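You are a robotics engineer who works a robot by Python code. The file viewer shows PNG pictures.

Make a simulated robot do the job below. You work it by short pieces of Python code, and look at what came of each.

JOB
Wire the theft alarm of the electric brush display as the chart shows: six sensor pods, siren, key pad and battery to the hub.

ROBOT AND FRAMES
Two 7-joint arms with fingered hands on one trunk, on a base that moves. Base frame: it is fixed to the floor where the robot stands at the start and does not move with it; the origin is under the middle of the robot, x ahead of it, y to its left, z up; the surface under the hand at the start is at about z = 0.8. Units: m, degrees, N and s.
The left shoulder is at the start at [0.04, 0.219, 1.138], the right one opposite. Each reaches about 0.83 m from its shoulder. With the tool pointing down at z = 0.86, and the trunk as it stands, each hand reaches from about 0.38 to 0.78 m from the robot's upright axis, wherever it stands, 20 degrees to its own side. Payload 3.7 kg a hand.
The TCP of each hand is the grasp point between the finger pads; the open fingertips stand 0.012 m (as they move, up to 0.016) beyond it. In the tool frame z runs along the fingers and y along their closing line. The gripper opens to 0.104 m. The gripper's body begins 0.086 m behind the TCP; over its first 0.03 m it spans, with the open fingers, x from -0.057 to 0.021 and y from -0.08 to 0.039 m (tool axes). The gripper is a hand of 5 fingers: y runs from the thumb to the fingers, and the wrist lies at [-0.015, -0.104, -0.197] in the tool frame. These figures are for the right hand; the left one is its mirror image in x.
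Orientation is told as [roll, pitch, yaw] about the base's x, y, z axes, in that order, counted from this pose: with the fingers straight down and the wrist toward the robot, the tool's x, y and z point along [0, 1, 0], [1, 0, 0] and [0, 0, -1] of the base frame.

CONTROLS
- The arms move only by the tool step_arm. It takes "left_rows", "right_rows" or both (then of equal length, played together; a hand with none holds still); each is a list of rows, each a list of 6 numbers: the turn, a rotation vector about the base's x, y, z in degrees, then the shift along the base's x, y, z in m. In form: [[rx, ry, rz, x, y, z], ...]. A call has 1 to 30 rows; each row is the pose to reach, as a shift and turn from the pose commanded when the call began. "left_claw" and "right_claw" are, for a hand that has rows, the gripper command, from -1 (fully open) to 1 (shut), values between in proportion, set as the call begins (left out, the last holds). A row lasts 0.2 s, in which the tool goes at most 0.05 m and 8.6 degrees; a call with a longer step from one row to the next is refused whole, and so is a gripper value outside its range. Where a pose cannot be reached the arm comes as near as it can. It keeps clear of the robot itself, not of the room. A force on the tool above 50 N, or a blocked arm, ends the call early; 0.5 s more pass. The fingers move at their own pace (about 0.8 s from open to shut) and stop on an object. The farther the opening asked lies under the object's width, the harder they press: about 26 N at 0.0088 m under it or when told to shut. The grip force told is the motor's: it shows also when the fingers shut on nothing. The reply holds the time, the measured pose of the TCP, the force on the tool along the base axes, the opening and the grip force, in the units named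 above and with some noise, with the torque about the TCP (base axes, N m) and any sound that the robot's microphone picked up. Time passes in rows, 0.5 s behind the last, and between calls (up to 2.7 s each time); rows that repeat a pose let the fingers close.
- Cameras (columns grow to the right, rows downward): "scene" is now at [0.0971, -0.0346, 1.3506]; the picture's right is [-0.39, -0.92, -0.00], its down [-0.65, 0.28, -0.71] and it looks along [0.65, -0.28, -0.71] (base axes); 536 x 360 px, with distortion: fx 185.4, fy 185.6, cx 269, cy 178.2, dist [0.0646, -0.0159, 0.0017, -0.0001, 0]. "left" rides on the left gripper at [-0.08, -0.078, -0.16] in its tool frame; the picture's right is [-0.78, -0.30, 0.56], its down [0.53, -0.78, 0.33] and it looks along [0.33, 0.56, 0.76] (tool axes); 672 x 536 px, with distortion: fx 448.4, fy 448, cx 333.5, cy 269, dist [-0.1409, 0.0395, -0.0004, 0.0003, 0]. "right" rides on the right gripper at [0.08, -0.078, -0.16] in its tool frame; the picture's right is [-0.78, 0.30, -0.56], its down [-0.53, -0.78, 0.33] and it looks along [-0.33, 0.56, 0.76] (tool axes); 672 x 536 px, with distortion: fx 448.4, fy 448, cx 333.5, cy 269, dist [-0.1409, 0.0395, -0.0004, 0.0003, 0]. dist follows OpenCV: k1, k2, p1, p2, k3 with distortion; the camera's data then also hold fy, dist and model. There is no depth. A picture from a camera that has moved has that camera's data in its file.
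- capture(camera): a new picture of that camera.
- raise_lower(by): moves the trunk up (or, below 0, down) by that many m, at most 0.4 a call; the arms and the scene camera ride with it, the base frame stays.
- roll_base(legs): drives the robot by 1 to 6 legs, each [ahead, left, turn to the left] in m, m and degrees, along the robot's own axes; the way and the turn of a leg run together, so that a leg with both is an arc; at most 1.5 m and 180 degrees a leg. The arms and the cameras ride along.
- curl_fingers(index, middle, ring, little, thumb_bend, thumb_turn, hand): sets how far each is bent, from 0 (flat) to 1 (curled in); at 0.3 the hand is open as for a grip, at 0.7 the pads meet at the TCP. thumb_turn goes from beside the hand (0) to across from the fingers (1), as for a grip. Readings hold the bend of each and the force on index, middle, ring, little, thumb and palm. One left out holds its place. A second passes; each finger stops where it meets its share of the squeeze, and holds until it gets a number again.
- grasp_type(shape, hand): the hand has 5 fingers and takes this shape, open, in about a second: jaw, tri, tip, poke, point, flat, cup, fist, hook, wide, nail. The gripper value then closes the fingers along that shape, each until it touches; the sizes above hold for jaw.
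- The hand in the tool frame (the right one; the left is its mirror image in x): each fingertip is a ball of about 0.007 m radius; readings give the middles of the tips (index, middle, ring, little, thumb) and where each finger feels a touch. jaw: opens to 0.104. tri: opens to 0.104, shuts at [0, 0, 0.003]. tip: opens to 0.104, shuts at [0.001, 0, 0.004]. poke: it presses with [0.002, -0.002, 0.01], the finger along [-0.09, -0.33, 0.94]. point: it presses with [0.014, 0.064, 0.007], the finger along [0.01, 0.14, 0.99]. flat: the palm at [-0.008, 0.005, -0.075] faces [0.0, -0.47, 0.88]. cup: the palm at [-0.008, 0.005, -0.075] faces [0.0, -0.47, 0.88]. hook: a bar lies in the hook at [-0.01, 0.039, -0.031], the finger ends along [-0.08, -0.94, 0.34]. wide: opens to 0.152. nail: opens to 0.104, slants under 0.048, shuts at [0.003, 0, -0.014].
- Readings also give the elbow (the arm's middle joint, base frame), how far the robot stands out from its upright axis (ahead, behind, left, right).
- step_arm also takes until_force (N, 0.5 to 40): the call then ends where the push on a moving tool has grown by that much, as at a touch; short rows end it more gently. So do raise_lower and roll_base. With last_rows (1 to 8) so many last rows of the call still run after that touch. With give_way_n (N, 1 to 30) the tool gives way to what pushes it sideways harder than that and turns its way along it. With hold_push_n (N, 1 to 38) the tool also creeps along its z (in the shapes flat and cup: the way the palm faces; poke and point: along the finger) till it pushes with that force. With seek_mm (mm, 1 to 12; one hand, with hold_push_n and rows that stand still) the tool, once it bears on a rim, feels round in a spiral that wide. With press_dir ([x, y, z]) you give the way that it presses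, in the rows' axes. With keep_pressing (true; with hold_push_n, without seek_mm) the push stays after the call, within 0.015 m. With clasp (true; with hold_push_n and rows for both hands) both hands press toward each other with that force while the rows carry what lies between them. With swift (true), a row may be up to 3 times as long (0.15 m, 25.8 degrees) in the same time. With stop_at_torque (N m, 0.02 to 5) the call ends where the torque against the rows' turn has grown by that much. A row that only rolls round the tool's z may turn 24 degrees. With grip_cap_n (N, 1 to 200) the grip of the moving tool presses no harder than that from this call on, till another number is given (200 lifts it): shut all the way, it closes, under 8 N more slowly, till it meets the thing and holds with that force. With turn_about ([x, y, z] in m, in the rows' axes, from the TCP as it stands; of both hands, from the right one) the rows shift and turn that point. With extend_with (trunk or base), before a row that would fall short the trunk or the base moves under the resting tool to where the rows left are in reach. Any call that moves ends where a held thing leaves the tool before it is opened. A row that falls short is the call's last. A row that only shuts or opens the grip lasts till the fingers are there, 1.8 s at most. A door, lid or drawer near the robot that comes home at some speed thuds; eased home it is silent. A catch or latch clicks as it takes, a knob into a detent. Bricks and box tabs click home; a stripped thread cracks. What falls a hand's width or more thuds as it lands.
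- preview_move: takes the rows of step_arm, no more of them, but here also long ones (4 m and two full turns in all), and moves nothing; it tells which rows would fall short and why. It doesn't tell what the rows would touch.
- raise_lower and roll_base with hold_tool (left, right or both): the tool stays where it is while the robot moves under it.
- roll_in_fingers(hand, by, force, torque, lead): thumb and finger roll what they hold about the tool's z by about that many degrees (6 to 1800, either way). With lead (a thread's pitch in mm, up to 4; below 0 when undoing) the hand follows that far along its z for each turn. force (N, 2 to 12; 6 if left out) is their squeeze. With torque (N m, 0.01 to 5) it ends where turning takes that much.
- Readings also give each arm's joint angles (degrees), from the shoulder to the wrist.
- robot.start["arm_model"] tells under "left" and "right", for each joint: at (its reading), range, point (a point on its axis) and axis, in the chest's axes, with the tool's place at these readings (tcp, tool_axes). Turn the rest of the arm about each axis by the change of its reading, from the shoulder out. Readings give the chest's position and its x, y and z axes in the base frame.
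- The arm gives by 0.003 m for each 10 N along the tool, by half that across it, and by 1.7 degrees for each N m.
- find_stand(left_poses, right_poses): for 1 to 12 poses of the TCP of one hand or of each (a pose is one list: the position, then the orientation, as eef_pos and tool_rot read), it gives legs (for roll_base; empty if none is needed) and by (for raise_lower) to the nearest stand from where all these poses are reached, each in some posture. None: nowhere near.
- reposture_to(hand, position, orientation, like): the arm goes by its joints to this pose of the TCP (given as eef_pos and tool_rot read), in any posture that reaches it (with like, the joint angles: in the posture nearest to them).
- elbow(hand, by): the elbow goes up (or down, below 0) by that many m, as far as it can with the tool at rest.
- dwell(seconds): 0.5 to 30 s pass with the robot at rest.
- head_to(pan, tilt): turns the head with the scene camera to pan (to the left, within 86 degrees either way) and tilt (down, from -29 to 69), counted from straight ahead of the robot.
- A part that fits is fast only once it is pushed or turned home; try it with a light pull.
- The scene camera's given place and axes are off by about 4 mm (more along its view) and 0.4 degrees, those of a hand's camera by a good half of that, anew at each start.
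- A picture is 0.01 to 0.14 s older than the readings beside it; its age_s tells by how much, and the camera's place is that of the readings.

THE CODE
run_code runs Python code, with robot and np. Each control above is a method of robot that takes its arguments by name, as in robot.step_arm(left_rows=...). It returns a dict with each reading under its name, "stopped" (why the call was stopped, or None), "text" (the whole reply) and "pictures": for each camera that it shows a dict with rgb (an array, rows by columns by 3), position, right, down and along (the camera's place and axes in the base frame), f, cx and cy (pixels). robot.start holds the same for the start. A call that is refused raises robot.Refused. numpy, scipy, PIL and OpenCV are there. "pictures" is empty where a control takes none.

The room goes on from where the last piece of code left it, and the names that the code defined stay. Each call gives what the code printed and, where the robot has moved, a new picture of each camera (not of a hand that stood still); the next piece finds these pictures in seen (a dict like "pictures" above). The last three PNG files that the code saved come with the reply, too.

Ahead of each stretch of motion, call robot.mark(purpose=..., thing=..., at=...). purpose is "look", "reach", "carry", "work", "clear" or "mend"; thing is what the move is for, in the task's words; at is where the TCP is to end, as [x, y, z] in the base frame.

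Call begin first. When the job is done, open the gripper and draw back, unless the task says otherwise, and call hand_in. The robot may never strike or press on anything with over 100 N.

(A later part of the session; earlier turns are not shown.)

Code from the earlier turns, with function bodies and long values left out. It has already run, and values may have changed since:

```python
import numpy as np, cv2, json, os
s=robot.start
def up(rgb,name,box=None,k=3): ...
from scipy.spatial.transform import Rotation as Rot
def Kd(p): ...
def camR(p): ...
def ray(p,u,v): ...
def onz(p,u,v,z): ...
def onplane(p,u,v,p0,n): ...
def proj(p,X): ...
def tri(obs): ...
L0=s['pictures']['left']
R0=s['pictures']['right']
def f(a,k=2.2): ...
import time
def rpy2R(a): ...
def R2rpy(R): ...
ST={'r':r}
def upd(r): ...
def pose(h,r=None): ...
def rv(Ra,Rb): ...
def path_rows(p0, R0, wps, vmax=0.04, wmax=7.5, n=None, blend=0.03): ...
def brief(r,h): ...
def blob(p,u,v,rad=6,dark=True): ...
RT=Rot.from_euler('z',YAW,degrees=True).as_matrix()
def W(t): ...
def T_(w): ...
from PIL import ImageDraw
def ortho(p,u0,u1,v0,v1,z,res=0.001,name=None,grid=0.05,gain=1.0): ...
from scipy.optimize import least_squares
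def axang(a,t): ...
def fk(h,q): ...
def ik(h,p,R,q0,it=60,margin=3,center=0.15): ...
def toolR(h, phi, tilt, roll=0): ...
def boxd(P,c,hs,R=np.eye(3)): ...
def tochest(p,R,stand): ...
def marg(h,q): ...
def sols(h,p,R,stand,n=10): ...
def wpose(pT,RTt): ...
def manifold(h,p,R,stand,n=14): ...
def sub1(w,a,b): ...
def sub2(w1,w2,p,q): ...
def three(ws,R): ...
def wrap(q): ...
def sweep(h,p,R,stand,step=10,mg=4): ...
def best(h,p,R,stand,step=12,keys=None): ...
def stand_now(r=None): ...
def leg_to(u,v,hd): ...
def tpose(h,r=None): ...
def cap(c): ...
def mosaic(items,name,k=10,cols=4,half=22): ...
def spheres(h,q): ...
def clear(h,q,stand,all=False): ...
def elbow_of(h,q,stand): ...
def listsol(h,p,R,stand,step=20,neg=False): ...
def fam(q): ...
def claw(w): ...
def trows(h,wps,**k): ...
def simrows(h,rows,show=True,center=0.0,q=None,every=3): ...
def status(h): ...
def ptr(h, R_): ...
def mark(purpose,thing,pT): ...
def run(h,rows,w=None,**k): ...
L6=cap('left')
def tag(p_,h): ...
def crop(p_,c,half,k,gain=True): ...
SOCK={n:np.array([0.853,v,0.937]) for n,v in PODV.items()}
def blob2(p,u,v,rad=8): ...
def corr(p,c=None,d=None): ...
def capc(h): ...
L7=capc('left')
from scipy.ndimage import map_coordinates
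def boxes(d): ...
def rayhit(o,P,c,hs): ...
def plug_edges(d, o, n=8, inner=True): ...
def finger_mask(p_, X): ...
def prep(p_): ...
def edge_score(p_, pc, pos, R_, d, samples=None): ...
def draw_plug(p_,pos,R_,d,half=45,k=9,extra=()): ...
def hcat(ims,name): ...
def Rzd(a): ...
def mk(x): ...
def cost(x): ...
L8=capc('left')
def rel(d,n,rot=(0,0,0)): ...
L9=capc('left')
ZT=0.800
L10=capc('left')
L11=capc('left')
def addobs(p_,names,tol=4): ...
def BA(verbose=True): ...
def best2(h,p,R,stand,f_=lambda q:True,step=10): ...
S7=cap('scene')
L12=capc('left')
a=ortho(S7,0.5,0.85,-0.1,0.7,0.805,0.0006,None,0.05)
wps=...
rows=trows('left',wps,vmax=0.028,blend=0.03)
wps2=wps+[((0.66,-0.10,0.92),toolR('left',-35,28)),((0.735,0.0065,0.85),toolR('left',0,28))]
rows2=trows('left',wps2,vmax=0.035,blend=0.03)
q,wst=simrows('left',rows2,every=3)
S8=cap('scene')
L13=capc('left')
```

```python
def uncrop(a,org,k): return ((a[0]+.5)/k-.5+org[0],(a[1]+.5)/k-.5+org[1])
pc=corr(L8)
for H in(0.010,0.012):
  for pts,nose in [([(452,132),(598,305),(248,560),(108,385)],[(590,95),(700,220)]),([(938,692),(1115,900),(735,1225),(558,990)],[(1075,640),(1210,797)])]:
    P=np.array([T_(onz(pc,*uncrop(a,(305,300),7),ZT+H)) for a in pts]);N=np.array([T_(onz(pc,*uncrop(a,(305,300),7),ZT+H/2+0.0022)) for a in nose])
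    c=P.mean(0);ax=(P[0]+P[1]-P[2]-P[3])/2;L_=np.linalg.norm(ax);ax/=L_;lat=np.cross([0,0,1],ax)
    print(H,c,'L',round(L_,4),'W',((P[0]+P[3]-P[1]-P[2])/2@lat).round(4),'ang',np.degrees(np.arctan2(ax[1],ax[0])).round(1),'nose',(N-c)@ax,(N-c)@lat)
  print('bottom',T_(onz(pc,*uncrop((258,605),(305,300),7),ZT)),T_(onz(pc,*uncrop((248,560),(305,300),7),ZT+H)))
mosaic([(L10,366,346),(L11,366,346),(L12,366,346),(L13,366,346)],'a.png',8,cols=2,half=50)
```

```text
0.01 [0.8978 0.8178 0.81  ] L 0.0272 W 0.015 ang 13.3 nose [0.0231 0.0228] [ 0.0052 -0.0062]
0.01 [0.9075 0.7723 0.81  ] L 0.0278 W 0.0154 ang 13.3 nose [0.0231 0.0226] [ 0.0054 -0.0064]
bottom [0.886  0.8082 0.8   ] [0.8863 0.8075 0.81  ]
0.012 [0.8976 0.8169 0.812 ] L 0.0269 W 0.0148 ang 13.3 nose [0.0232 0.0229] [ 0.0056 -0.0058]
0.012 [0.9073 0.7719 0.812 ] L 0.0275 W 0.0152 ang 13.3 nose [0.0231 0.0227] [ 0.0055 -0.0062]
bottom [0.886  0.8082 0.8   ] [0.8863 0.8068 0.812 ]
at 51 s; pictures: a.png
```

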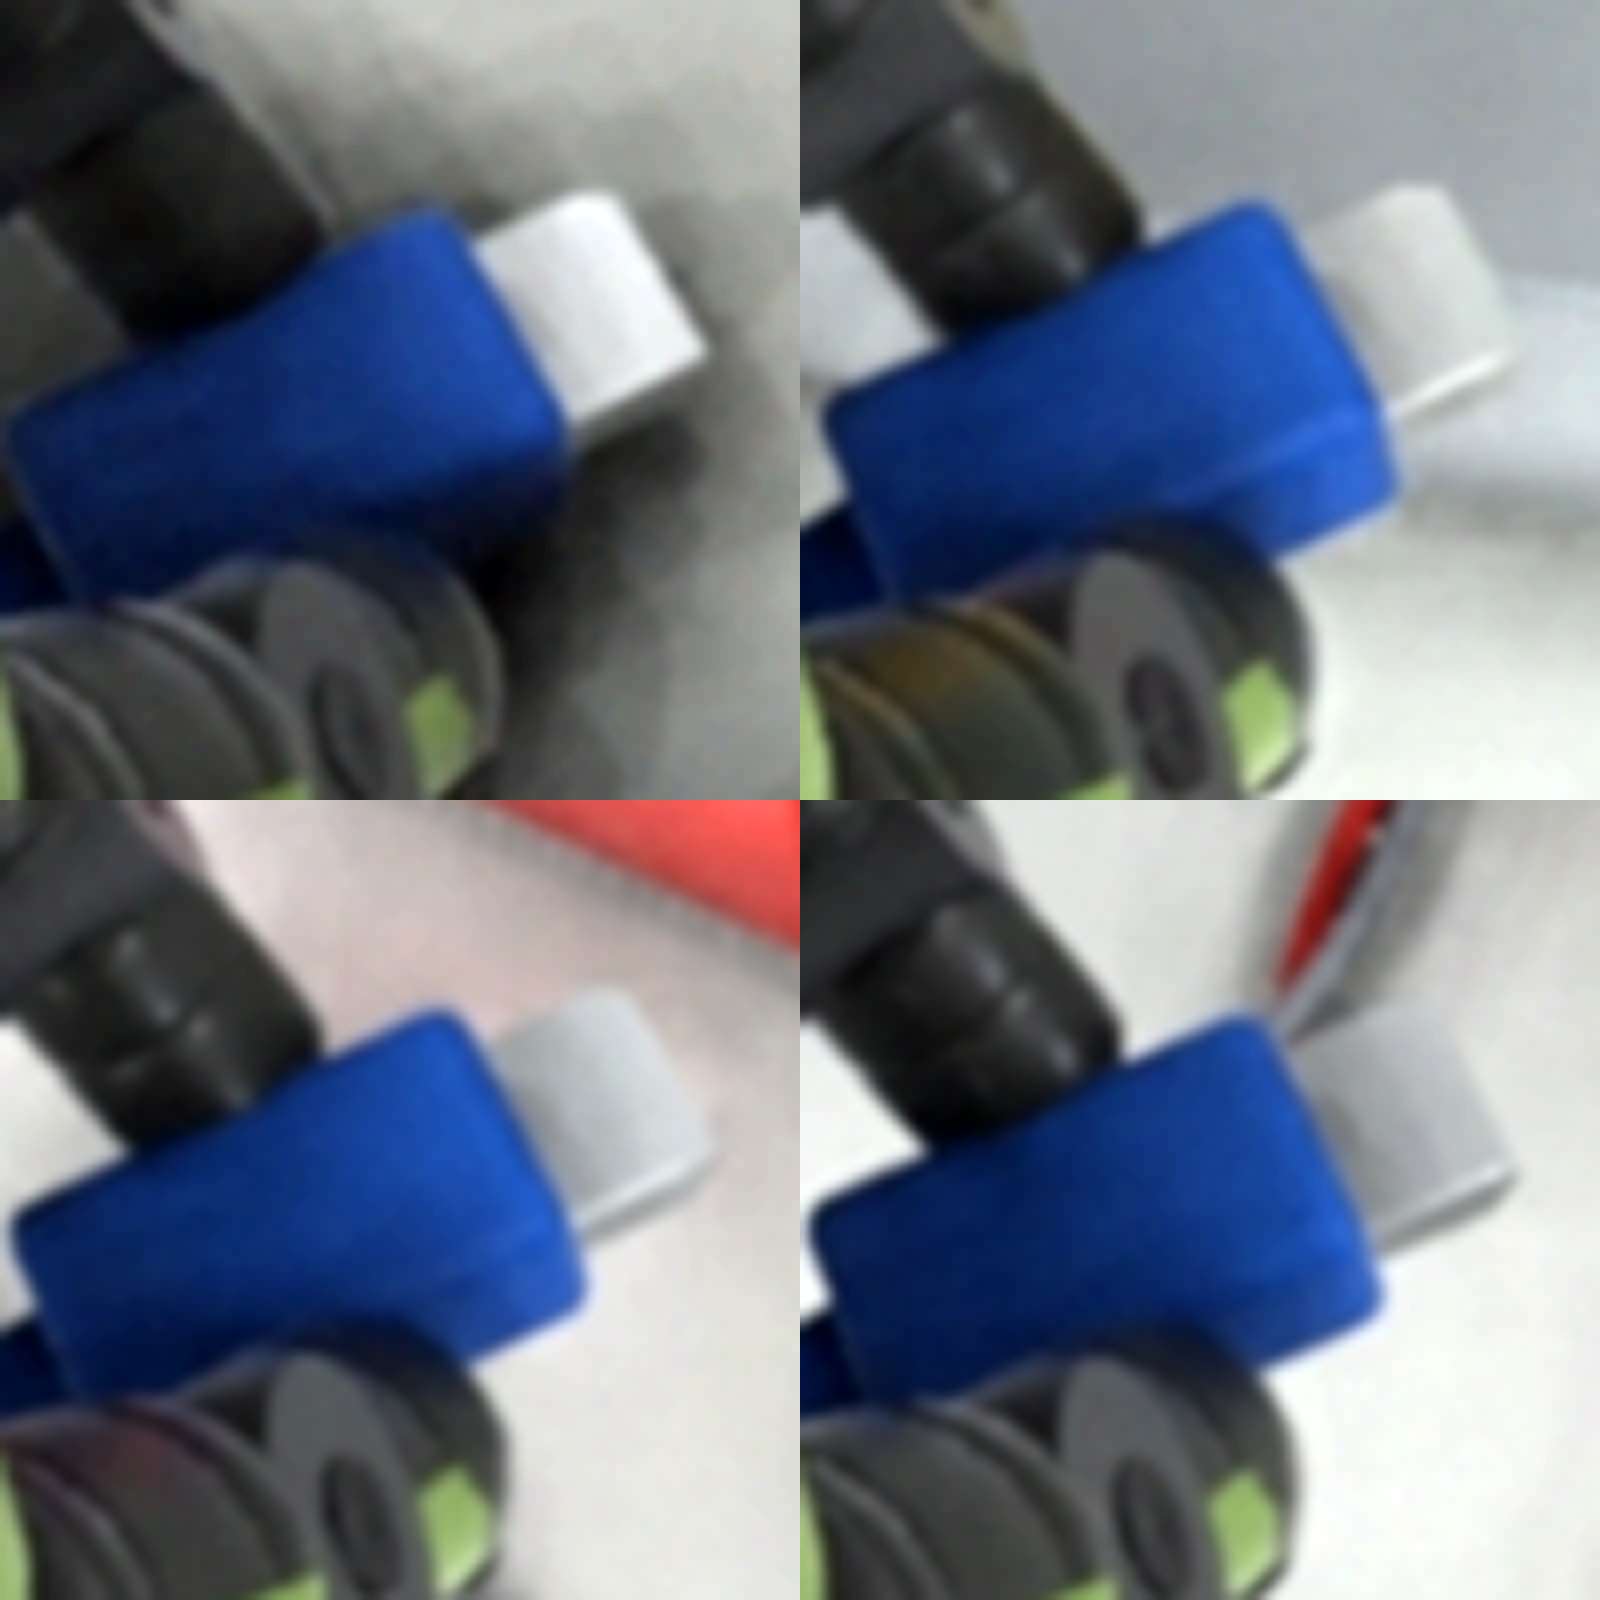

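```python
DIM={'blue':dict(L=0.028,Wd=0.016,H=0.011,l=0.009,w=0.012,h=0.0045,rb=0.0012)}
def sil(d,o,step=0.001):
    P=[];Nn=[];B=boxes(d);Kn=[]
    for bi,(c,hs) in enumerate(B):
        if bi==1 and d.get('round'):
            ax=np.array([1.,0,0]);v=o-c;n=np.cross(ax,v);n/=np.linalg.norm(n)
            for sg in(-1,1):
                for t in np.arange(-hs[0]+0.0005,hs[0]-0.001,step):P.append(c+ax*t+sg*n*hs[1]);Nn.append(sg*n);Kn.append(1)
            up_=np.cross(n,ax);up_*=np.sign(up_@v)*(-1 if v[0]>hs[0] else 1);vn=v/np.linalg.norm(v);nn=ax-vn*(ax@vn)
            for a in(-0.3,0,0.3):P.append(c+ax*hs[0]+hs[1]*0.6*(up_*np.cos(a)+n*np.sin(a)));Nn.append(nn/np.linalg.norm(nn));Kn.append(1)
            continue
        rho=d['rb'] if bi==0 else d.get('rn',0.0006)
        for ax in range(3):
            a,b=[i for i in range(3) if i!=ax]
            for sa in(-1,1):
                for sb in(-1,1):
                    va=sa*(o[a]-c[a])>hs[a]-rho;vb=sb*(o[b]-c[b])>hs[b]-rho
                    if va==vb:continue
                    if bi==1 and ax!=0 and sa==-1:continue
                    e=np.zeros(3);e[ax]=1;hl=hs[ax]-rho-0.0008
                    if hl<=0:continue
                    for t in np.linspace(-hl,hl,max(2,int(2*hl/step)+1)):
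                        x=c.copy();x[ax]+=t;x[a]+=sa*(hs[a]-rho);x[b]+=sb*(hs[b]-rho)
                        n=np.cross(e,o-x);n/=np.linalg.norm(n)
                        if n@(x-c)<0:n=-n
                        P.append(x+rho*n);Nn.append(n);Kn.append(bi)
    P=np.array(P);Nn=np.array(Nn);Kn=np.array(Kn);ok=~((Kn==1)&rayhit(o,P,B[0][0],B[0][1]+0.0004))
    ok&=~((Kn==0)&rayhit(o,o+(P-o)*1.0001,np.array([-d['L']/2-0.006,0,0]),np.array([0.006,0.004,0.004])))
    return P[ok],Nn[ok],Kn[ok]
def edge_meas(p_,pc,X,Nw,Rpx):
    a=proj(pc,np.r_[X,X+0.0005*Nw]);n=len(X);nn=a[n:]-a[:n];a=a[:n];nn/=np.linalg.norm(nn,axis=1)[:,None]
    ts=np.arange(-Rpx,Rpx+.01,0.25);gx,gy=prep(p_);G=0;tt=np.c_[-nn[:,1],nn[:,0]]
    for c in range(3):
        g=0
        for o in(-0.8,0,0.8):
            xs=a[:,0,None]+o*tt[:,0,None]+nn[:,0,None]*ts;ys=a[:,1,None]+o*tt[:,1,None]+nn[:,1,None]*ts
            g=g+map_coordinates(gx[...,c],[ys,xs],order=3,prefilter=False)*nn[:,0,None]+map_coordinates(gy[...,c],[ys,xs],order=3,prefilter=False)*nn[:,1,None]
        G=G+(g/3)**2
    G=np.sqrt(G/3);i=(G*np.exp(-0.5*(ts/(1.2*Rpx))**2)).argmax(1);gm=G[np.arange(n),i]
    ok=(i>0)&(i<len(ts)-1)&(gm>1.5)&(a.min(1)>3)&(a[:,0]<668)&(a[:,1]<532)
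    return a+nn*ts[i][:,None],nn,np.clip(gm/6,0,1)*ok
def fit_plug(p_,d,pos0,R0_,sp,sr,Rs=(4,3,2,1.5),frameR=None,kinds=(0,1),prior=None):
    # world pose; sp, sr: prior sigmas along / about the plug's own axes (m, deg)
    pc=corr(p_);x=np.zeros(6);sp=np.array(sp);sr=np.radians(sr)
    ps=lambda x:(pos0+R0_@(x[:3]*sp),R0_@Rot.from_rotvec(x[3:]*sr).as_matrix())
    for Rpx in Rs:
        pos,R_=ps(x);P,Nn,Kn=sil(d,R_.T@(pc['position']-pos));X=P@R_.T+pos;ok=~finger_mask(p_,X)&np.isin(Kn,kinds);P,Nn,X=P[ok],Nn[ok],X[ok]
        E,nn,w=edge_meas(p_,pc,X,Nn@R_.T,Rpx)
        def res(x):
            pos,R_=ps(x);e=((proj(pc,P@R_.T+pos)-E)*nn).sum(1);e=np.sign(e)*np.sqrt(2*0.16*np.log1p(e*e/0.32))
            return np.r_[e*w/0.5,x,[] if prior is None else prior(pos,R_)]
        so=least_squares(res,x);x=so.x
    pos,R_=ps(x);e=((proj(pc,P@R_.T+pos)-E)*nn).sum(1)
    cov=np.linalg.inv(so.jac.T@so.jac);sd=np.sqrt(np.diag(cov))*np.r_[sp*1000,np.degrees(sr)]
    return pos,R_,dict(score=float((w*np.exp(-e*e/0.5)).sum()/len(w)),n=len(w),sd=sd.round(1),E=E[w>0],x=x)
def draw_fit(p_,pos,R_,d,half=50,k=7,extra=(),E=None):
    pc=corr(p_);c=proj(pc,pos+R_[:,0]*0.006)[0];I,m=crop(p_,c,half,k);D=ImageDraw.Draw(I)
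    P,Nn,Kn=sil(d,R_.T@(pc['position']-pos));X=P@R_.T+pos;hid=finger_mask(p_,X)
    for a,hh in zip(proj(pc,X),hid):
        x,y=m(a);D.ellipse([x-1.5,y-1.5,x+1.5,y+1.5],fill=(255,255,0) if hh else (255,0,255))
    for X in extra:
        x,y=m(proj(pc,X)[0]);D.line([x-6,y,x+6,y],fill=(0,255,0));D.line([x,y-6,x,y+6],fill=(0,255,0))
    return I
def ypr(Rw): a=Rot.from_matrix(RT.T@Rw).as_euler('ZYX',degrees=True);return np.array([a[0],-a[1],a[2]])
for H in(0.009,0.010,0.011,0.012):
  for Wd in(0.015,0.0156,0.016):
    d=dict(DIM['blue'],H=H,Wd=Wd);out=[]
    for p_,c in[(L8,(0.8977,0.8174)),(L8,(0.9074,0.772)),(L7,(0.9074,0.772)),(L9,(0.8977,0.8174))]:
        pos,R_,i=fit_plug(p_,d,W((*c,ZT+H/2)),RT@Rzd(13),(0.002,0.002,0.0003),(0.3,0.5,3));out.append(round(i['score'],2))
    print(H,Wd,out,round(sum(out),2))
```

```text
0.009 0.015 [0.56, 0.53, 0.71, 0.56] 2.36
0.009 0.0156 [0.55, 0.57, 0.75, 0.58] 2.45
0.009 0.016 [0.55, 0.69, 0.78, 0.56] 2.58
0.01 0.015 [0.57, 0.57, 0.73, 0.59] 2.46
0.01 0.0156 [0.56, 0.67, 0.77, 0.58] 2.58
0.01 0.016 [0.56, 0.8, 0.81, 0.59] 2.76
0.011 0.015 [0.57, 0.6, 0.73, 0.6] 2.5
0.011 0.0156 [0.56, 0.75, 0.8, 0.59] 2.7
0.011 0.016 [0.57, 0.84, 0.82, 0.59] 2.82
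0.012 0.015 [0.57, 0.63, 0.75, 0.6] 2.55
0.012 0.0156 [0.59, 0.82, 0.81, 0.6] 2.82
0.012 0.016 [0.59, 0.87, 0.82, 0.61] 2.89
at 51 s; pictures: none, as the robot has not moved
```

```python
DIM['blue'].update(H=0.012,Wd=0.016);d=DIM['blue']
def intool(p_,pos,R_): pp,RR=p_['tool'];return RR.T@(pos-pp),RR.T@R_
def fromtool(tl,g): pp,RR=tl;return pp+RR@g[0],RR@g[1]
def grip_desc(h,g,tips):
    # plug attitude when the tool stands at toolR(h,0,28); tip centres in the plug frame (mm)
    return dict(ypr=ypr(RT@toolR(h,0,28)@g[1]).round(1),index=((tips[0]-g[0])@g[1]*1000).round(1),thumb=((tips[4]-g[0])@g[1]*1000).round(1),nose=(toolR(h,0,28)@(g[0]+g[1][:,0]*0.023)*1000).round(1))
pos,R_,i=fit_plug(L10,d,W((0.8977,0.8174,ZT+0.006)),RT@Rzd(2),(0.002,0.002,0.0005),(3,1.5,6),Rs=(5,4,3,2,1.5))
g0=intool(L10,pos,R_);print(T_(pos),ypr(R_),i['score'],i['sd']);print(grip_desc('left',g0,L10['tips']))
ims=[draw_fit(L10,pos,R_,d,50,5)]
def track(p_,d,g,ref,sr=(4,4,4),sm=(0.001,0.0007,0.0005)):
    pos0,R0_=fromtool(p_['tool'],g);pp,RR=p_['tool'];mid=pp+RR@(p_['tips'][0]+p_['tips'][4])/2
    pr=lambda pos,R_:((mid-pos)@R_-ref)/np.array(sm)
    pos,R_,i=fit_plug(p_,d,pos0,R0_,(0.003,0.003,0.003),sr,prior=pr)
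    return intool(p_,pos,R_),pos,R_,i
ref=((L10['tips'][0]+L10['tips'][4])/2-g0[0])@g0[1]
for p_ in(L11,L12,L13):
    g,pos,R_,i=track(p_,d,g0,ref);print(round(i['score'],2),i['sd'],grip_desc('left',g,p_['tips']));ims.append(draw_fit(p_,pos,R_,d,50,5))
hcat(ims,'a.png')
```

```text
[0.897  0.8189 0.8058] [ 3.1304  1.0274 -1.1761] 0.5528730040848502 [0.1 0.2 0.5 2.2 0.8 0.5]
{'ypr': array([ 8.1,  1.4, -1.3]), 'index': array([ 1.8, 10.9,  4.6]), 'thumb': array([ -2.4, -13.3,   4.2]), 'nose': array([25.2,  5. , -6.7])}
0.28 [0.3 0.2 0.5 2.7 2.8 1.5] {'ypr': array([ 8.5, -1.7, -4.5]), 'index': array([ 3.3, 11.8,  5.5]), 'thumb': array([ -2.9, -13.5,   3.7]), 'nose': array([25.3,  4.3, -8.1])}
0.77 [0.1 0.2 0.4 1.6 0.9 0.5] {'ypr': array([ 5.1,  4.9, -0.8]), 'index': array([-0.4, 13.3,  4.7]), 'thumb': array([ -3.3, -12.1,   4.8]), 'nose': array([27.2,  1.8, -5.2])}
0.42 [0.1 0.2 0.4 3.3 1.1 0.7] {'ypr': array([ 5.5,  7.3, -0.2]), 'index': array([ 1.3, 11.3,  4.7]), 'thumb': array([ -2.2, -14.8,   4.7]), 'nose': array([25.6,  3.8, -4.6])}
at 51 s; pictures: none, as the robot has not moved
```

```python
for h,p_ in[('left',L0),('right',R0)]:
    pp,RR=pose(h,s);print(h,RR.T@(p_['position']-pp));print(RR.T@camR(p_))
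Ms=[]
for p_ in(L6,L7,L8,L9,L10,L11,L12,L13):
    pp,RR=p_['tool'];Ms.append(RR.T@camR(p_));print(RR.T@(p_['position']-pp),Rot.from_matrix(Ms[-1]@Ms[0].T).as_rotvec(degrees=True).round(2))
print(Rot.from_matrix(np.array(Ms)).mean().as_matrix())
cs=[cap('left') for _ in range(6)]
for c in cs:print(c['position'],c['along'],c['age_s'])
print(robot.capture(camera='left')['text'])
```

```text
left [-0.0784 -0.078  -0.1597]
[[-0.7775  0.5332  0.3336]
 [-0.2953 -0.7778  0.5549]
 [ 0.5554  0.3328  0.7621]]
right [ 0.0812 -0.0786 -0.1601]
[[-0.7756 -0.5362 -0.3331]
 [ 0.2979 -0.7761  0.5558]
 [-0.5565  0.3319  0.7617]]
[-0.0795 -0.0779 -0.1603] [ 0.  0. -0.]
[-0.0811 -0.0766 -0.1604] [ 0.13  0.1  -0.04]
[-0.0792 -0.0782 -0.1611] [ 0.16 -0.02 -0.12]
[-0.0799 -0.0787 -0.1602] [ 0.08 -0.05 -0.03]
[-0.079  -0.0772 -0.1607] [ 0.05  0.04 -0.04]
[-0.0811 -0.0777 -0.1595] [ 0.08  0.17 -0.1 ]
[-0.0809 -0.0788 -0.1598] [ 0.16  0.23 -0.06]
[-0.0788 -0.0814 -0.1594] [0.09 0.04 0.12]
[[-0.7758  0.5353  0.334 ]
 [-0.2965 -0.7766  0.5558]
 [ 0.5569  0.3322  0.7613]]
[ 0.5202 -0.4573  1.1678] [ 0.5524 -0.0095 -0.8335] 0.106
[ 0.5202 -0.4573  1.1678] [ 0.5524 -0.0095 -0.8335] 0.106
[ 0.5202 -0.4573  1.1678] [ 0.5524 -0.0095 -0.8335] 0.106
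[ 0.5202 -0.4573  1.1678] [ 0.5524 -0.0095 -0.8335] 0.106
[ 0.5202 -0.4573  1.1678] [ 0.5524 -0.0095 -0.8335] 0.106
[ 0.5202 -0.4573  1.1678] [ 0.5524 -0.0095 -0.8335] 0.106
taken
at 51 s; pictures: none, as the robot has not moved
```

```python
ML=Rot.from_matrix(np.array(Ms+[pose('left',s)[1].T@camR(L0),np.diag([-1,1,1])@(pose('right',s)[1].T@camR(R0))@np.diag([-1,1,1])])).mean().as_matrix()
MOUNT={'left':(np.array([-0.08,-0.078,-0.16]),ML),'right':(np.array([0.08,-0.078,-0.16]),np.diag([-1,1,1])@ML@np.diag([-1,1,1]))}
def toolfrom(p_):
    t,M=MOUNT[p_['hand']];RR=Rot.from_matrix(camR(p_)@M.T).as_matrix();return np.array(p_['position'])-RR@t,RR
def tag(p_,h):
    p_['hand']=h;p_['tool']=toolfrom(p_);p_['tips']=np.array(ST['r'][h+'_fingertips']);return p_
for p_ in(L6,L7,L8,L9,L10,L11,L12,L13):p_['tool']=toolfrom(p_)
print([T_(p_['tool'][0]) for p_ in(L8,L9,L10)])
BA(True)
pos,R_,i=fit_plug(L10,d,W((0.8977,0.8174,ZT+0.006)),RT@Rzd(2),(0.002,0.002,0.0005),(3,1.5,6),Rs=(5,4,3,2,1.5))
g0=intool(L10,pos,R_);print(T_(pos),ypr(R_),i['score'],i['sd']);print(grip_desc('left',g0,L10['tips']))
ims=[draw_fit(L10,pos,R_,d,50,5)]
ref=((L10['tips'][0]+L10['tips'][4])/2-g0[0])@g0[1]
for p_ in(L11,L12,L13):
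    g,pos,R_,i=track(p_,d,g0,ref);print(round(i['score'],2),i['sd'],grip_desc('left',g,p_['tips']));ims.append(draw_fit(p_,pos,R_,d,50,5))
hcat(ims,'fit1.png')
```

```text
[array([0.8925, 0.8175, 0.8129]), array([0.8919, 0.8182, 0.8121]), array([0.8934, 0.8184, 0.8133])]
  rms 0.1 13 [ 0.1 -0.4  0. ] [ 0.02  0.   -0.08]
  rms 0.04 7 [0.2 0.5 0.2] [ 0.06 -0.06  0.1 ]
  rms 0.05 9 [-0.1 -0.2 -0.6] [-0.03  0.06 -0.01]
  rms 0.06 15 [ 0.6  0.3 -0. ] [ 0.02 -0.07  0.03]
  rms 0.06 2 [-0.3  0.2 -0.1] [ 0.02  0.04 -0.  ]
  rms 0.04 2 [-0.1 -0.1 -0. ] [-0.01  0.01 -0.01]
  rms 0.05 7 [-0.7 -0.4  0.4] [-0.06  0.03 -0.  ]
  rms 0.41 1 [-0.4 -0.2 -0.4] [-0.03  0.05  0.  ]
  rms 0.12 1 [0.1 0.1 0.2] [ 0.01 -0.01  0.  ]
  rms 0.28 1 [0.3 0.1 0.4] [ 0.02 -0.03 -0.  ]
  rms 0.05 7 [0.2 0.  0.1] [-0.02 -0.03 -0.03]
left [-0.1 -0.1 -0. ] [ 0.06 -0.19  0.02] sd [0.6 0.6 1.4] [0.08 0.07 0.07]
right [0.4 1.2 0.3] [-0.16  0.05 -0.03] sd [1.9 2.  2. ] [0.17 0.16 0.18]
uh,zh,up,zp,slope [ 0.801   0.831   0.8559  0.9382 -0.0027] [0.0007 0.0014 0.0007 0.0014 0.0015]
{'Tc': 0.8872, 'blue': 0.5417, 'green': 0.3217, 'h1': 0.5026, 'h12': 0.5517, 'h2': 0.4604, 'h3': 0.4186, 'h4': 0.3764, 'h5': 0.3346, 'h6': 0.2926, 'hk': 0.1987, 'hs': 0.2447, 'keys': 0.0066, 'orange': 0.2117, 'pink': 0.6516, 'purple': 0.1017, 'siren': 0.1117, 'yellow': 0.4316}
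[0.8967 0.8193 0.8058] [ 3.0724  1.2867 -1.0838] 0.5435309721431841 [0.1 0.2 0.5 2.2 0.8 0.5]
{'ypr': array([ 8.1,  1.7, -1.3]), 'index': array([ 1. , 11.6,  4.9]), 'thumb': array([ -3.2, -12.5,   4.5]), 'nose': array([26.1,  4.4, -6.8])}
0.76 [0.1 0.2 0.4 1.6 0.8 0.4] {'ypr': array([ 5.1,  4.1, -0.2]), 'index': array([ 1. , 12.2,  4. ]), 'thumb': array([ -3.6, -13.4,   4.7]), 'nose': array([27.4,  3.1, -5.3])}
0.8 [0.1 0.2 0.4 1.4 1.  0.5] {'ypr': array([4.7, 5.2, 1.3]), 'index': array([ 0.1, 12.4,  3.9]), 'thumb': array([ -2.6, -13.1,   4.9]), 'nose': array([26.6,  2.7, -4.8])}
0.84 [0.1 0.2 0.4 1.5 1.  0.5] {'ypr': array([2.9, 5.9, 1.7]), 'index': array([ 0. , 12.3,  3.9]), 'thumb': array([ -2.2, -13.9,   4.6]), 'nose': array([26.3,  2. , -4.7])}
at 51 s; pictures: none, as the robot has not moved
```

View /workdir/runs/start0/fit1.png

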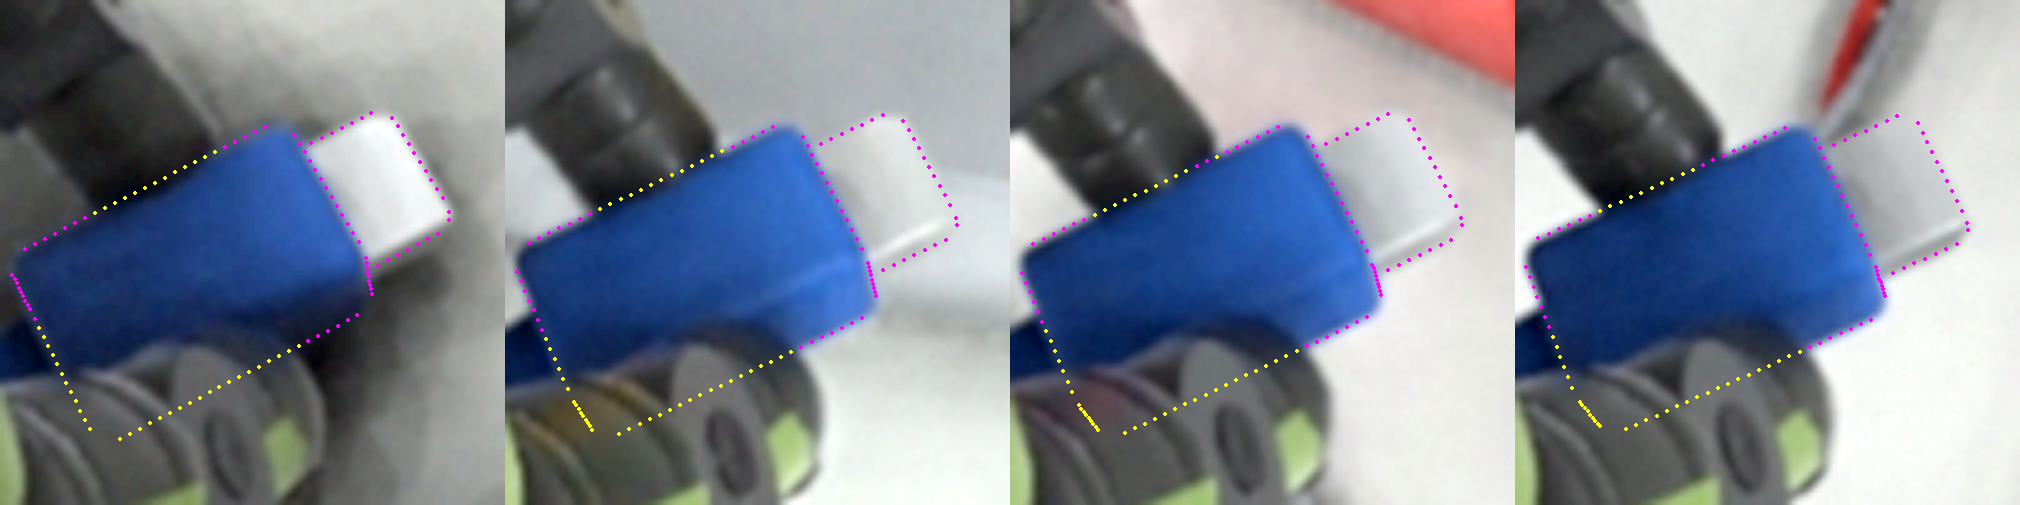

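```python
G={'left':g};REF={'left':ref};KIND={'left':'blue'}
def nose_len(h):d=DIM[KIND[h]];return d['L']/2+d['l']
def tool_for(h,noseT,Rp=np.eye(3)):
    g=G[h];Rt=Rp@g[1].T;return np.array(noseT)-Rt@(g[0]+g[1][:,0]*nose_len(h)),Rt
def cur(h):
    p_=capc(h);return p_['tool']
def trows(h,wps,**k):
    p0,R0_=cur(h);return path_rows(p0,R0_,[(W(a),RT@b) for a,b in wps],**k)
pre=tool_for('left',SOCK['keys']-[0.025,0,0]);print(pre[0],ptr('left',pre[1]))
wps=[((0.66,-0.11,0.92),toolR('left',-35,24)),(pre[0]+[-0.03,0,0.015],pre[1]),pre]
rows=trows('left',wps,vmax=0.03,blend=0.02);print(len(rows));print(simrows('left',rows,every=4))
mark('carry','blue lead',pre[0])
r=run('left',rows)
L14=capc('left');S9=cap('scene')
ortho(S9,0.45,0.85,-0.3,0.7,0.805,0.0007,'a.png',0.05)
```

```text
[0.7511 0.0062 0.8384] [-2.8764 22.2376 -1.958 ]
14
0 [ 0.698 -0.266  0.987] [ 77.  36. -89. 115.  35. -87. 125.] 0.0 elb [0.6  0.09 1.17] {}
4 [ 0.676 -0.165  0.944] [  69.   42.  -91.  124.   29. -104.  147.] 0.0 elb [0.58 0.13 1.14] {}
8 [ 0.688 -0.063  0.894] [  61.   49.  -89.  119.   31. -108.  164.] 0.0 elb [0.55 0.17 1.12] {}
12 [0.748 0.006 0.843] [  58.   50.  -86.   98.   35. -100.  167.] 0.0 elb [0.54 0.17 1.11] {}
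13 [0.754 0.006 0.839] [ 58.  49. -86.  96.  35. -99. 166.] 0.0 elb [0.54 0.17 1.11] {'row': 0.048}
(array([ 57.8136,  48.9538, -85.6046,  96.181 ,  35.2565, -99.3854, 166.286 ]), (0.048, 'row'))
 t 54.6 stop: None | left [0.7278, -0.1958, 0.8384] [-22.3, 1.6, 71.6] F [-0.7, -0.3, 0.2] M [0.01, -0.01, -0.01] w 0.0133 gf 11.6 ff [11.1, 0.1, 0.1, 0.0, 11.0, 0.0] q [57.2, 49.1, -85.1, 96.0, 34.6, -99.4, 166.0]
   > left_touch: [[-0.0009, 0.0093, 0.003], -, -, -, [0.0008, -0.0069, 0.0015]]
   > left joints allow a turn about the tool's z of: [360.0, -40.0]
 T [0.7536 0.0071 0.8384] ptr [-2.8 22.3 -1.6] elb [0.541 0.167 1.116] {'row': 0.049}
at 55 s; pictures: scene, left, a.png
```

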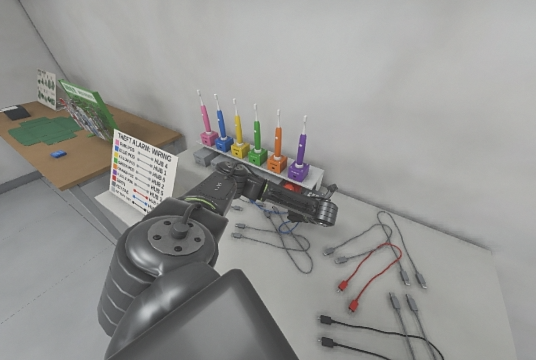

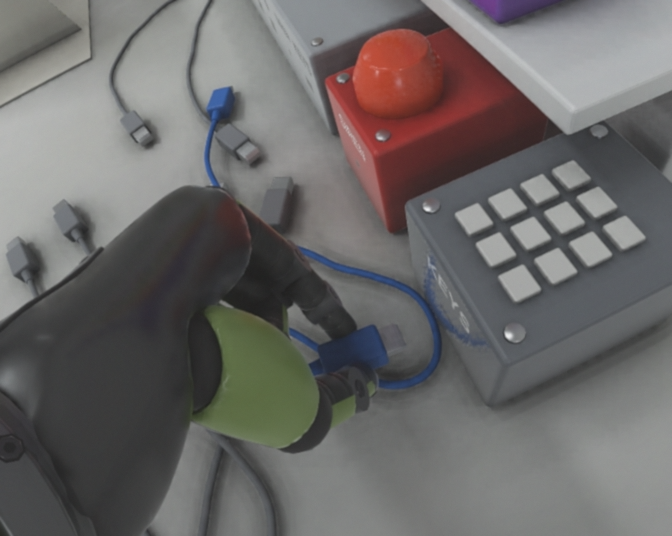

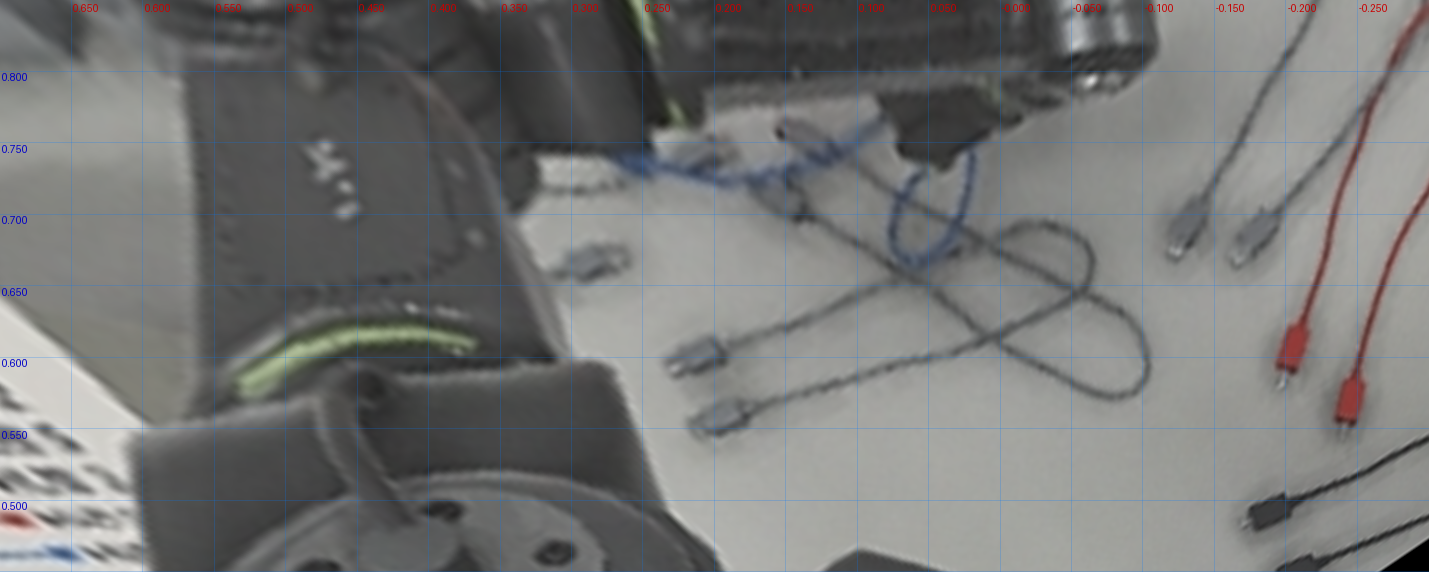

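```python
import itertools
CNT=itertools.count()
def fn(): return 'v%03d.png'%next(CNT)
SD={'blue':(0.013,0.0055),'grey':(0.013,0.009),'red':(0.004,0.004),'black':(0.006,0.006)}
def sock_outline(n,kind):
    w,h=SD[kind];return [W(SOCK[n]+[0,a*w/2,b*h/2]) for a,b in[(-1,-1),(1,-1),(1,1),(-1,1)]]
def check(h,n=None,p_=None,sr=(4,4,4),half=62,k=7,sm=(0.001,0.0007,0.0005)):
    p_=p_ or capc(h);d=DIM[KIND[h]]
    g,pos,R_,i=track(p_,d,G[h],REF[h],sr=sr,sm=sm);G[h]=g;nose=T_(pos+R_[:,0]*nose_len(h))
    print('fit',round(i['score'],2),i['sd'],'ypr',ypr(R_).round(1),'nose',nose,'nose-sock mm',((nose-SOCK[n])*1000).round(1) if n else '',{a:b for a,b in grip_desc(h,g,p_['tips']).items()})
    I=draw_fit(p_,pos+0,R_,d,half,k,extra=sock_outline(n,KIND[h]) if n else ());I.save(fn());ST['pic']=p_
    return nose,R_
nose,R_=check('left','keys',L14,half=95,k=5)
```

```text
fit 0.66 [0.1 0.2 0.4 1.6 0.9 0.5] ypr [-14.1  -2.3   0.2] nose [0.7795 0.0027 0.831 ] nose-sock mm [-22.5  -3.9  -0. ] {'ypr': array([-11.3,   3. ,   3. ]), 'index': array([-1. , 12.3,  3.5]), 'thumb': array([ -0.9, -13. ,   5.4]), 'nose': array([25.5, -3.3, -5.9])}
at 55 s; pictures: v000.png
```

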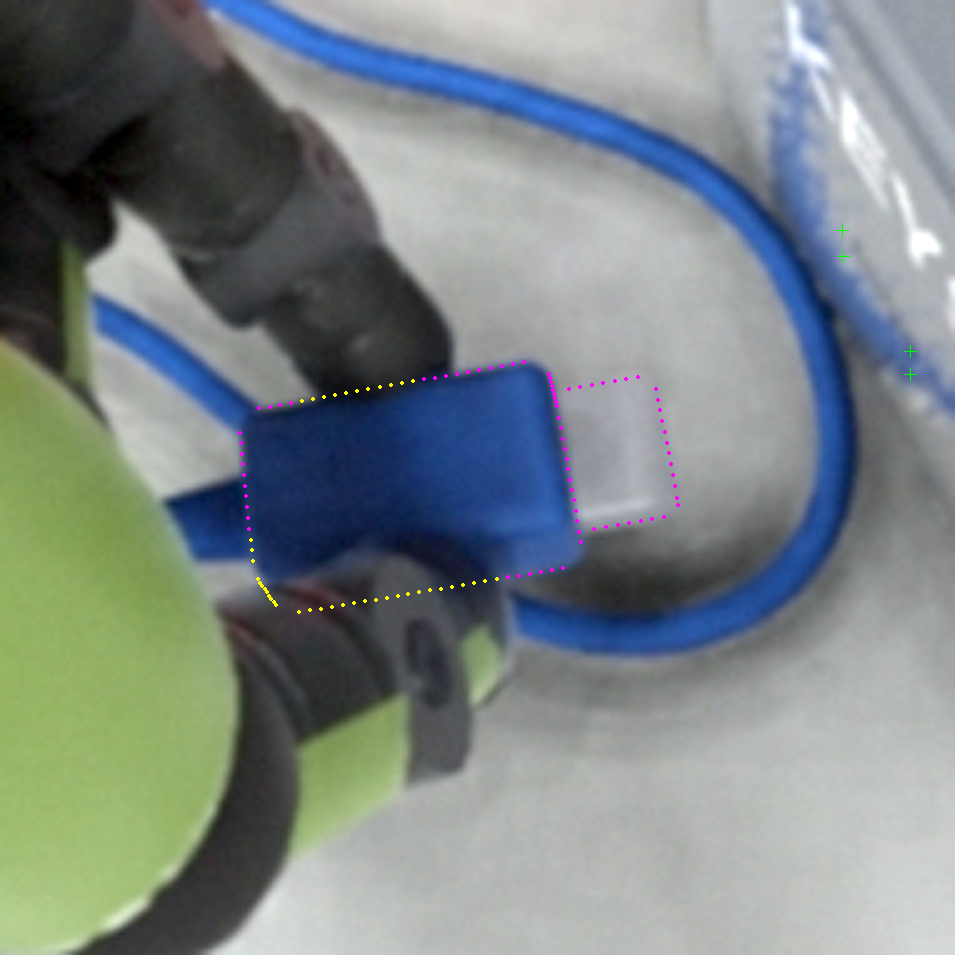

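```python
mark('carry','blue lead',tool_for('left',SOCK['keys']-[0.010,0,0])[0])
r=upd(robot.elbow(hand='left',by=-0.11));brief(r,'left');status('left')
pre=tool_for('left',SOCK['keys']-[0.010,0,0]);print(pre[0],ptr('left',pre[1]))
rows=trows('left',[pre],vmax=0.01,wmax=5);print(len(rows));print(simrows('left',rows,every=10))
r=run('left',rows)
nose,R_=check('left','keys',half=75,k=6)
```

```text
t 56.4 stop: None | left [0.728, -0.1965, 0.8388] [-22.1, 1.7, 71.5] F [1.2, 0.5, 0.2] M [-0.02, -0.02, -0.03] w 0.0134 gf 11.2 ff [9.5, 0.1, 0.1, 0.1, 9.4, 0.1] q [26.8, 36.9, -38.7, 96.1, 5.2, -108.8, 139.5]
   > left_touch: [[-0.0022, 0.009, 0.0043], -, -, -, [-0.0004, -0.0072, 0.0028]]
 T [0.754  0.0065 0.8388] ptr [-2.9 22.1 -1.7] elb [0.474 0.14  1.003] {'row': 0.049}
[0.7666 0.0053 0.8383] [11.3379 24.464  -2.3109]
5
0 [0.755 0.006 0.839] [  27.   36.  -39.   95.    5. -109.  140.] 0.0 elb [0.48 0.13 1.  ] {'row': 0.047}
4 [0.766 0.005 0.839] [  37.   35.  -48.   86.   13. -113.  156.] 0.0 elb [0.51 0.12 1.03] {'row': 0.031}
(array([  36.7981,   35.3283,  -48.4658,   86.4537,   13.0592, -113.    ,  156.1418]), (0.031, 'row'))
 t 57.7 stop: None | left [0.7382, -0.2004, 0.8379] [-24.6, 2.4, 85.6] F [0.6, -0.1, -0.3] M [0.01, -0.02, -0.05] w 0.0134 gf 11.9 ff [9.5, 0.0, 0.0, 0.0, 9.6, 0.0] q [30.3, 30.3, -36.4, 87.4, 1.8, -114.0, 147.7]
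   > left_touch: [[-0.0016, 0.0096, 0.0032], -, -, -, [-0.0014, -0.0071, 0.0035]]
   > left joints allow a turn about the tool's z of: [160.0, -20.0]
 T [0.7649 0.0055 0.8379] ptr [11.2 24.6 -2.4] elb [0.487 0.102 1.   ] {'row': 0.032}
fit 0.42 [0.1 0.2 0.4 3.3 1.2 0.8] ypr [ 7.5  8.3 -4.4] nose [0.7922 0.0095 0.8351] nose-sock mm [-9.7  2.8  4.1] {'ypr': array([-4. , 11.5, -1.8]), 'index': array([-0.8, 12.9,  4.2]), 'thumb': array([  0.3, -12. ,   4.9]), 'nose': array([26.7, -1.5, -1.8])}
at 58 s; pictures: scene, left, v001.png
```

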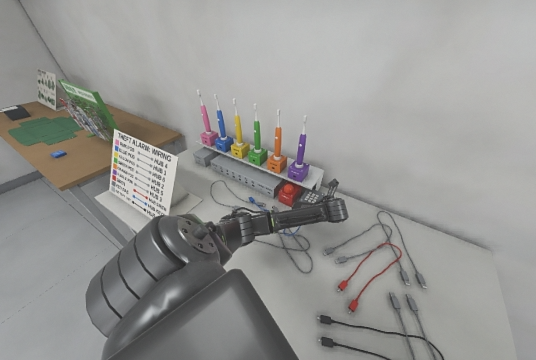

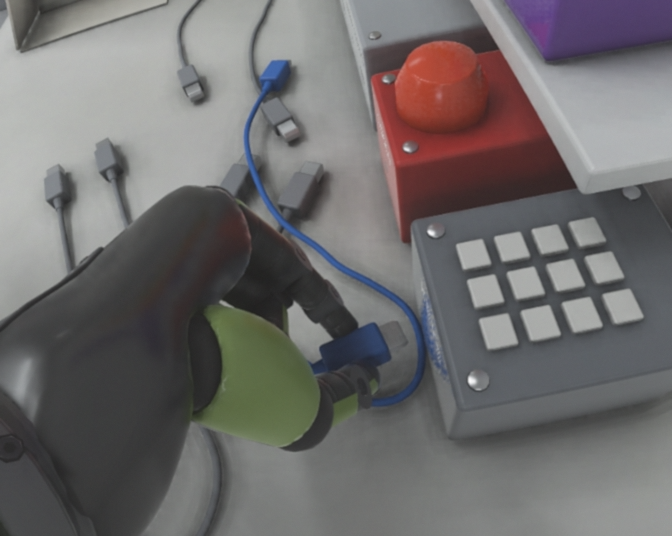

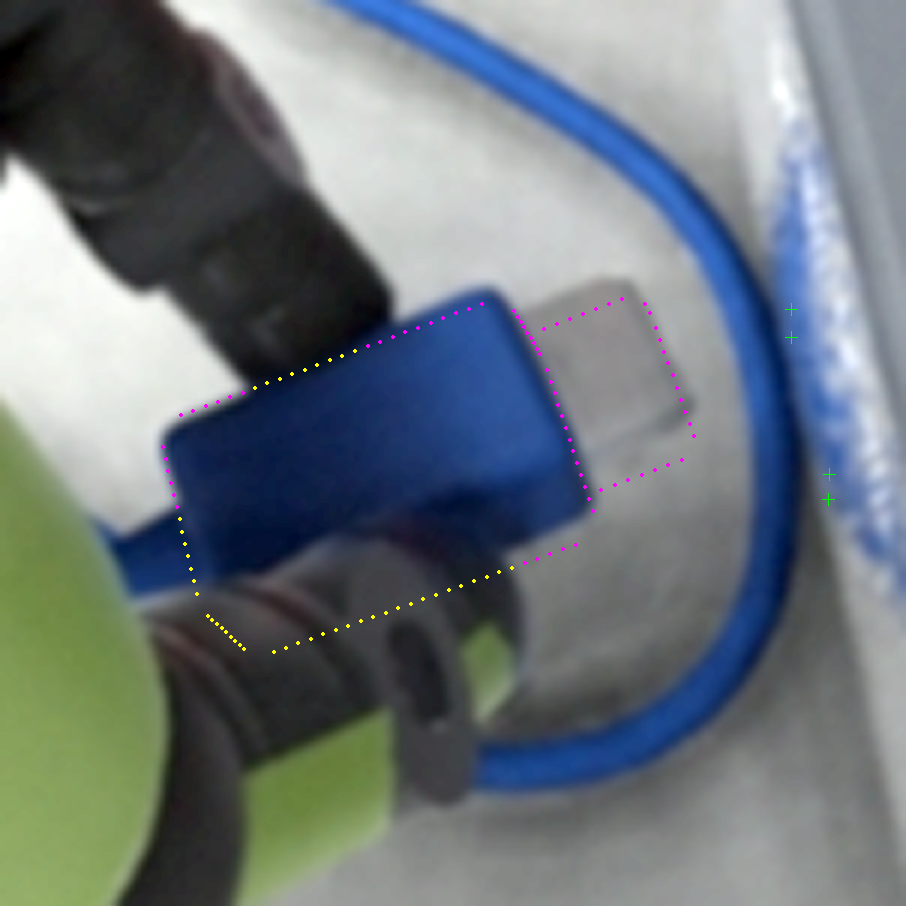

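```python
def track(p_,d,g,ref,sr=(4,4,4),sm=(0.001,0.0007,0.0005),yaws=(0,-6,6,-13,13),pitches=(0,-7,7)):
    pos0,R0_=fromtool(p_['tool'],g);pp,RR=p_['tool'];mid=pp+RR@(p_['tips'][0]+p_['tips'][4])/2
    pr=lambda pos,R_:((mid-pos)@R_-ref)/np.array(sm);out=[]
    for ya in yaws:
        for pi in pitches:
            R1=R0_@Rot.from_euler('ZY',[ya,pi],degrees=True).as_matrix()
            pos,R_,i=fit_plug(p_,d,mid-R1@ref,R1,(0.003,0.003,0.003),(sr[0],sr[1]*2,sr[2]*2),prior=pr);out.append((i['score']-0.004*(pr(pos,R_)**2).sum(),pos,R_,i))
    _,pos,R_,i=max(out,key=lambda a:a[0])
    return intool(p_,pos,R_),pos,R_,i
t0=time.time();nose,R_=check('left','keys',ST['pic'],half=75,k=6);print(time.time()-t0)
nose,R_=check('left','keys',half=75,k=6)
```

```text
fit 0.87 [0.1 0.2 0.3 1.8 0.7 0.4] ypr [13.3  5.8 -3.7] nose [0.7922 0.0125 0.8339] nose-sock mm [-9.8  5.9  2.9] {'ypr': array([ 1.9,  9.2, -1.5]), 'index': array([-0. , 12.4,  4. ]), 'thumb': array([ -1.5, -12.5,   5.3]), 'nose': array([27.3,  1.5, -2.8])}
4.160206317901611
fit 0.88 [0.1 0.2 0.3 1.7 0.8 0.4] ypr [14.1  3.1 -3. ] nose [0.7921 0.0129 0.8328] nose-sock mm [-9.8  6.2  1.8] {'ypr': array([ 2.9,  6.5, -0.8]), 'index': array([ 0. , 12.4,  3.8]), 'thumb': array([ -1.9, -12.5,   5.4]), 'nose': array([27.4,  1.9, -3.9])}
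at 58 s; pictures: v002.png, v003.png
```

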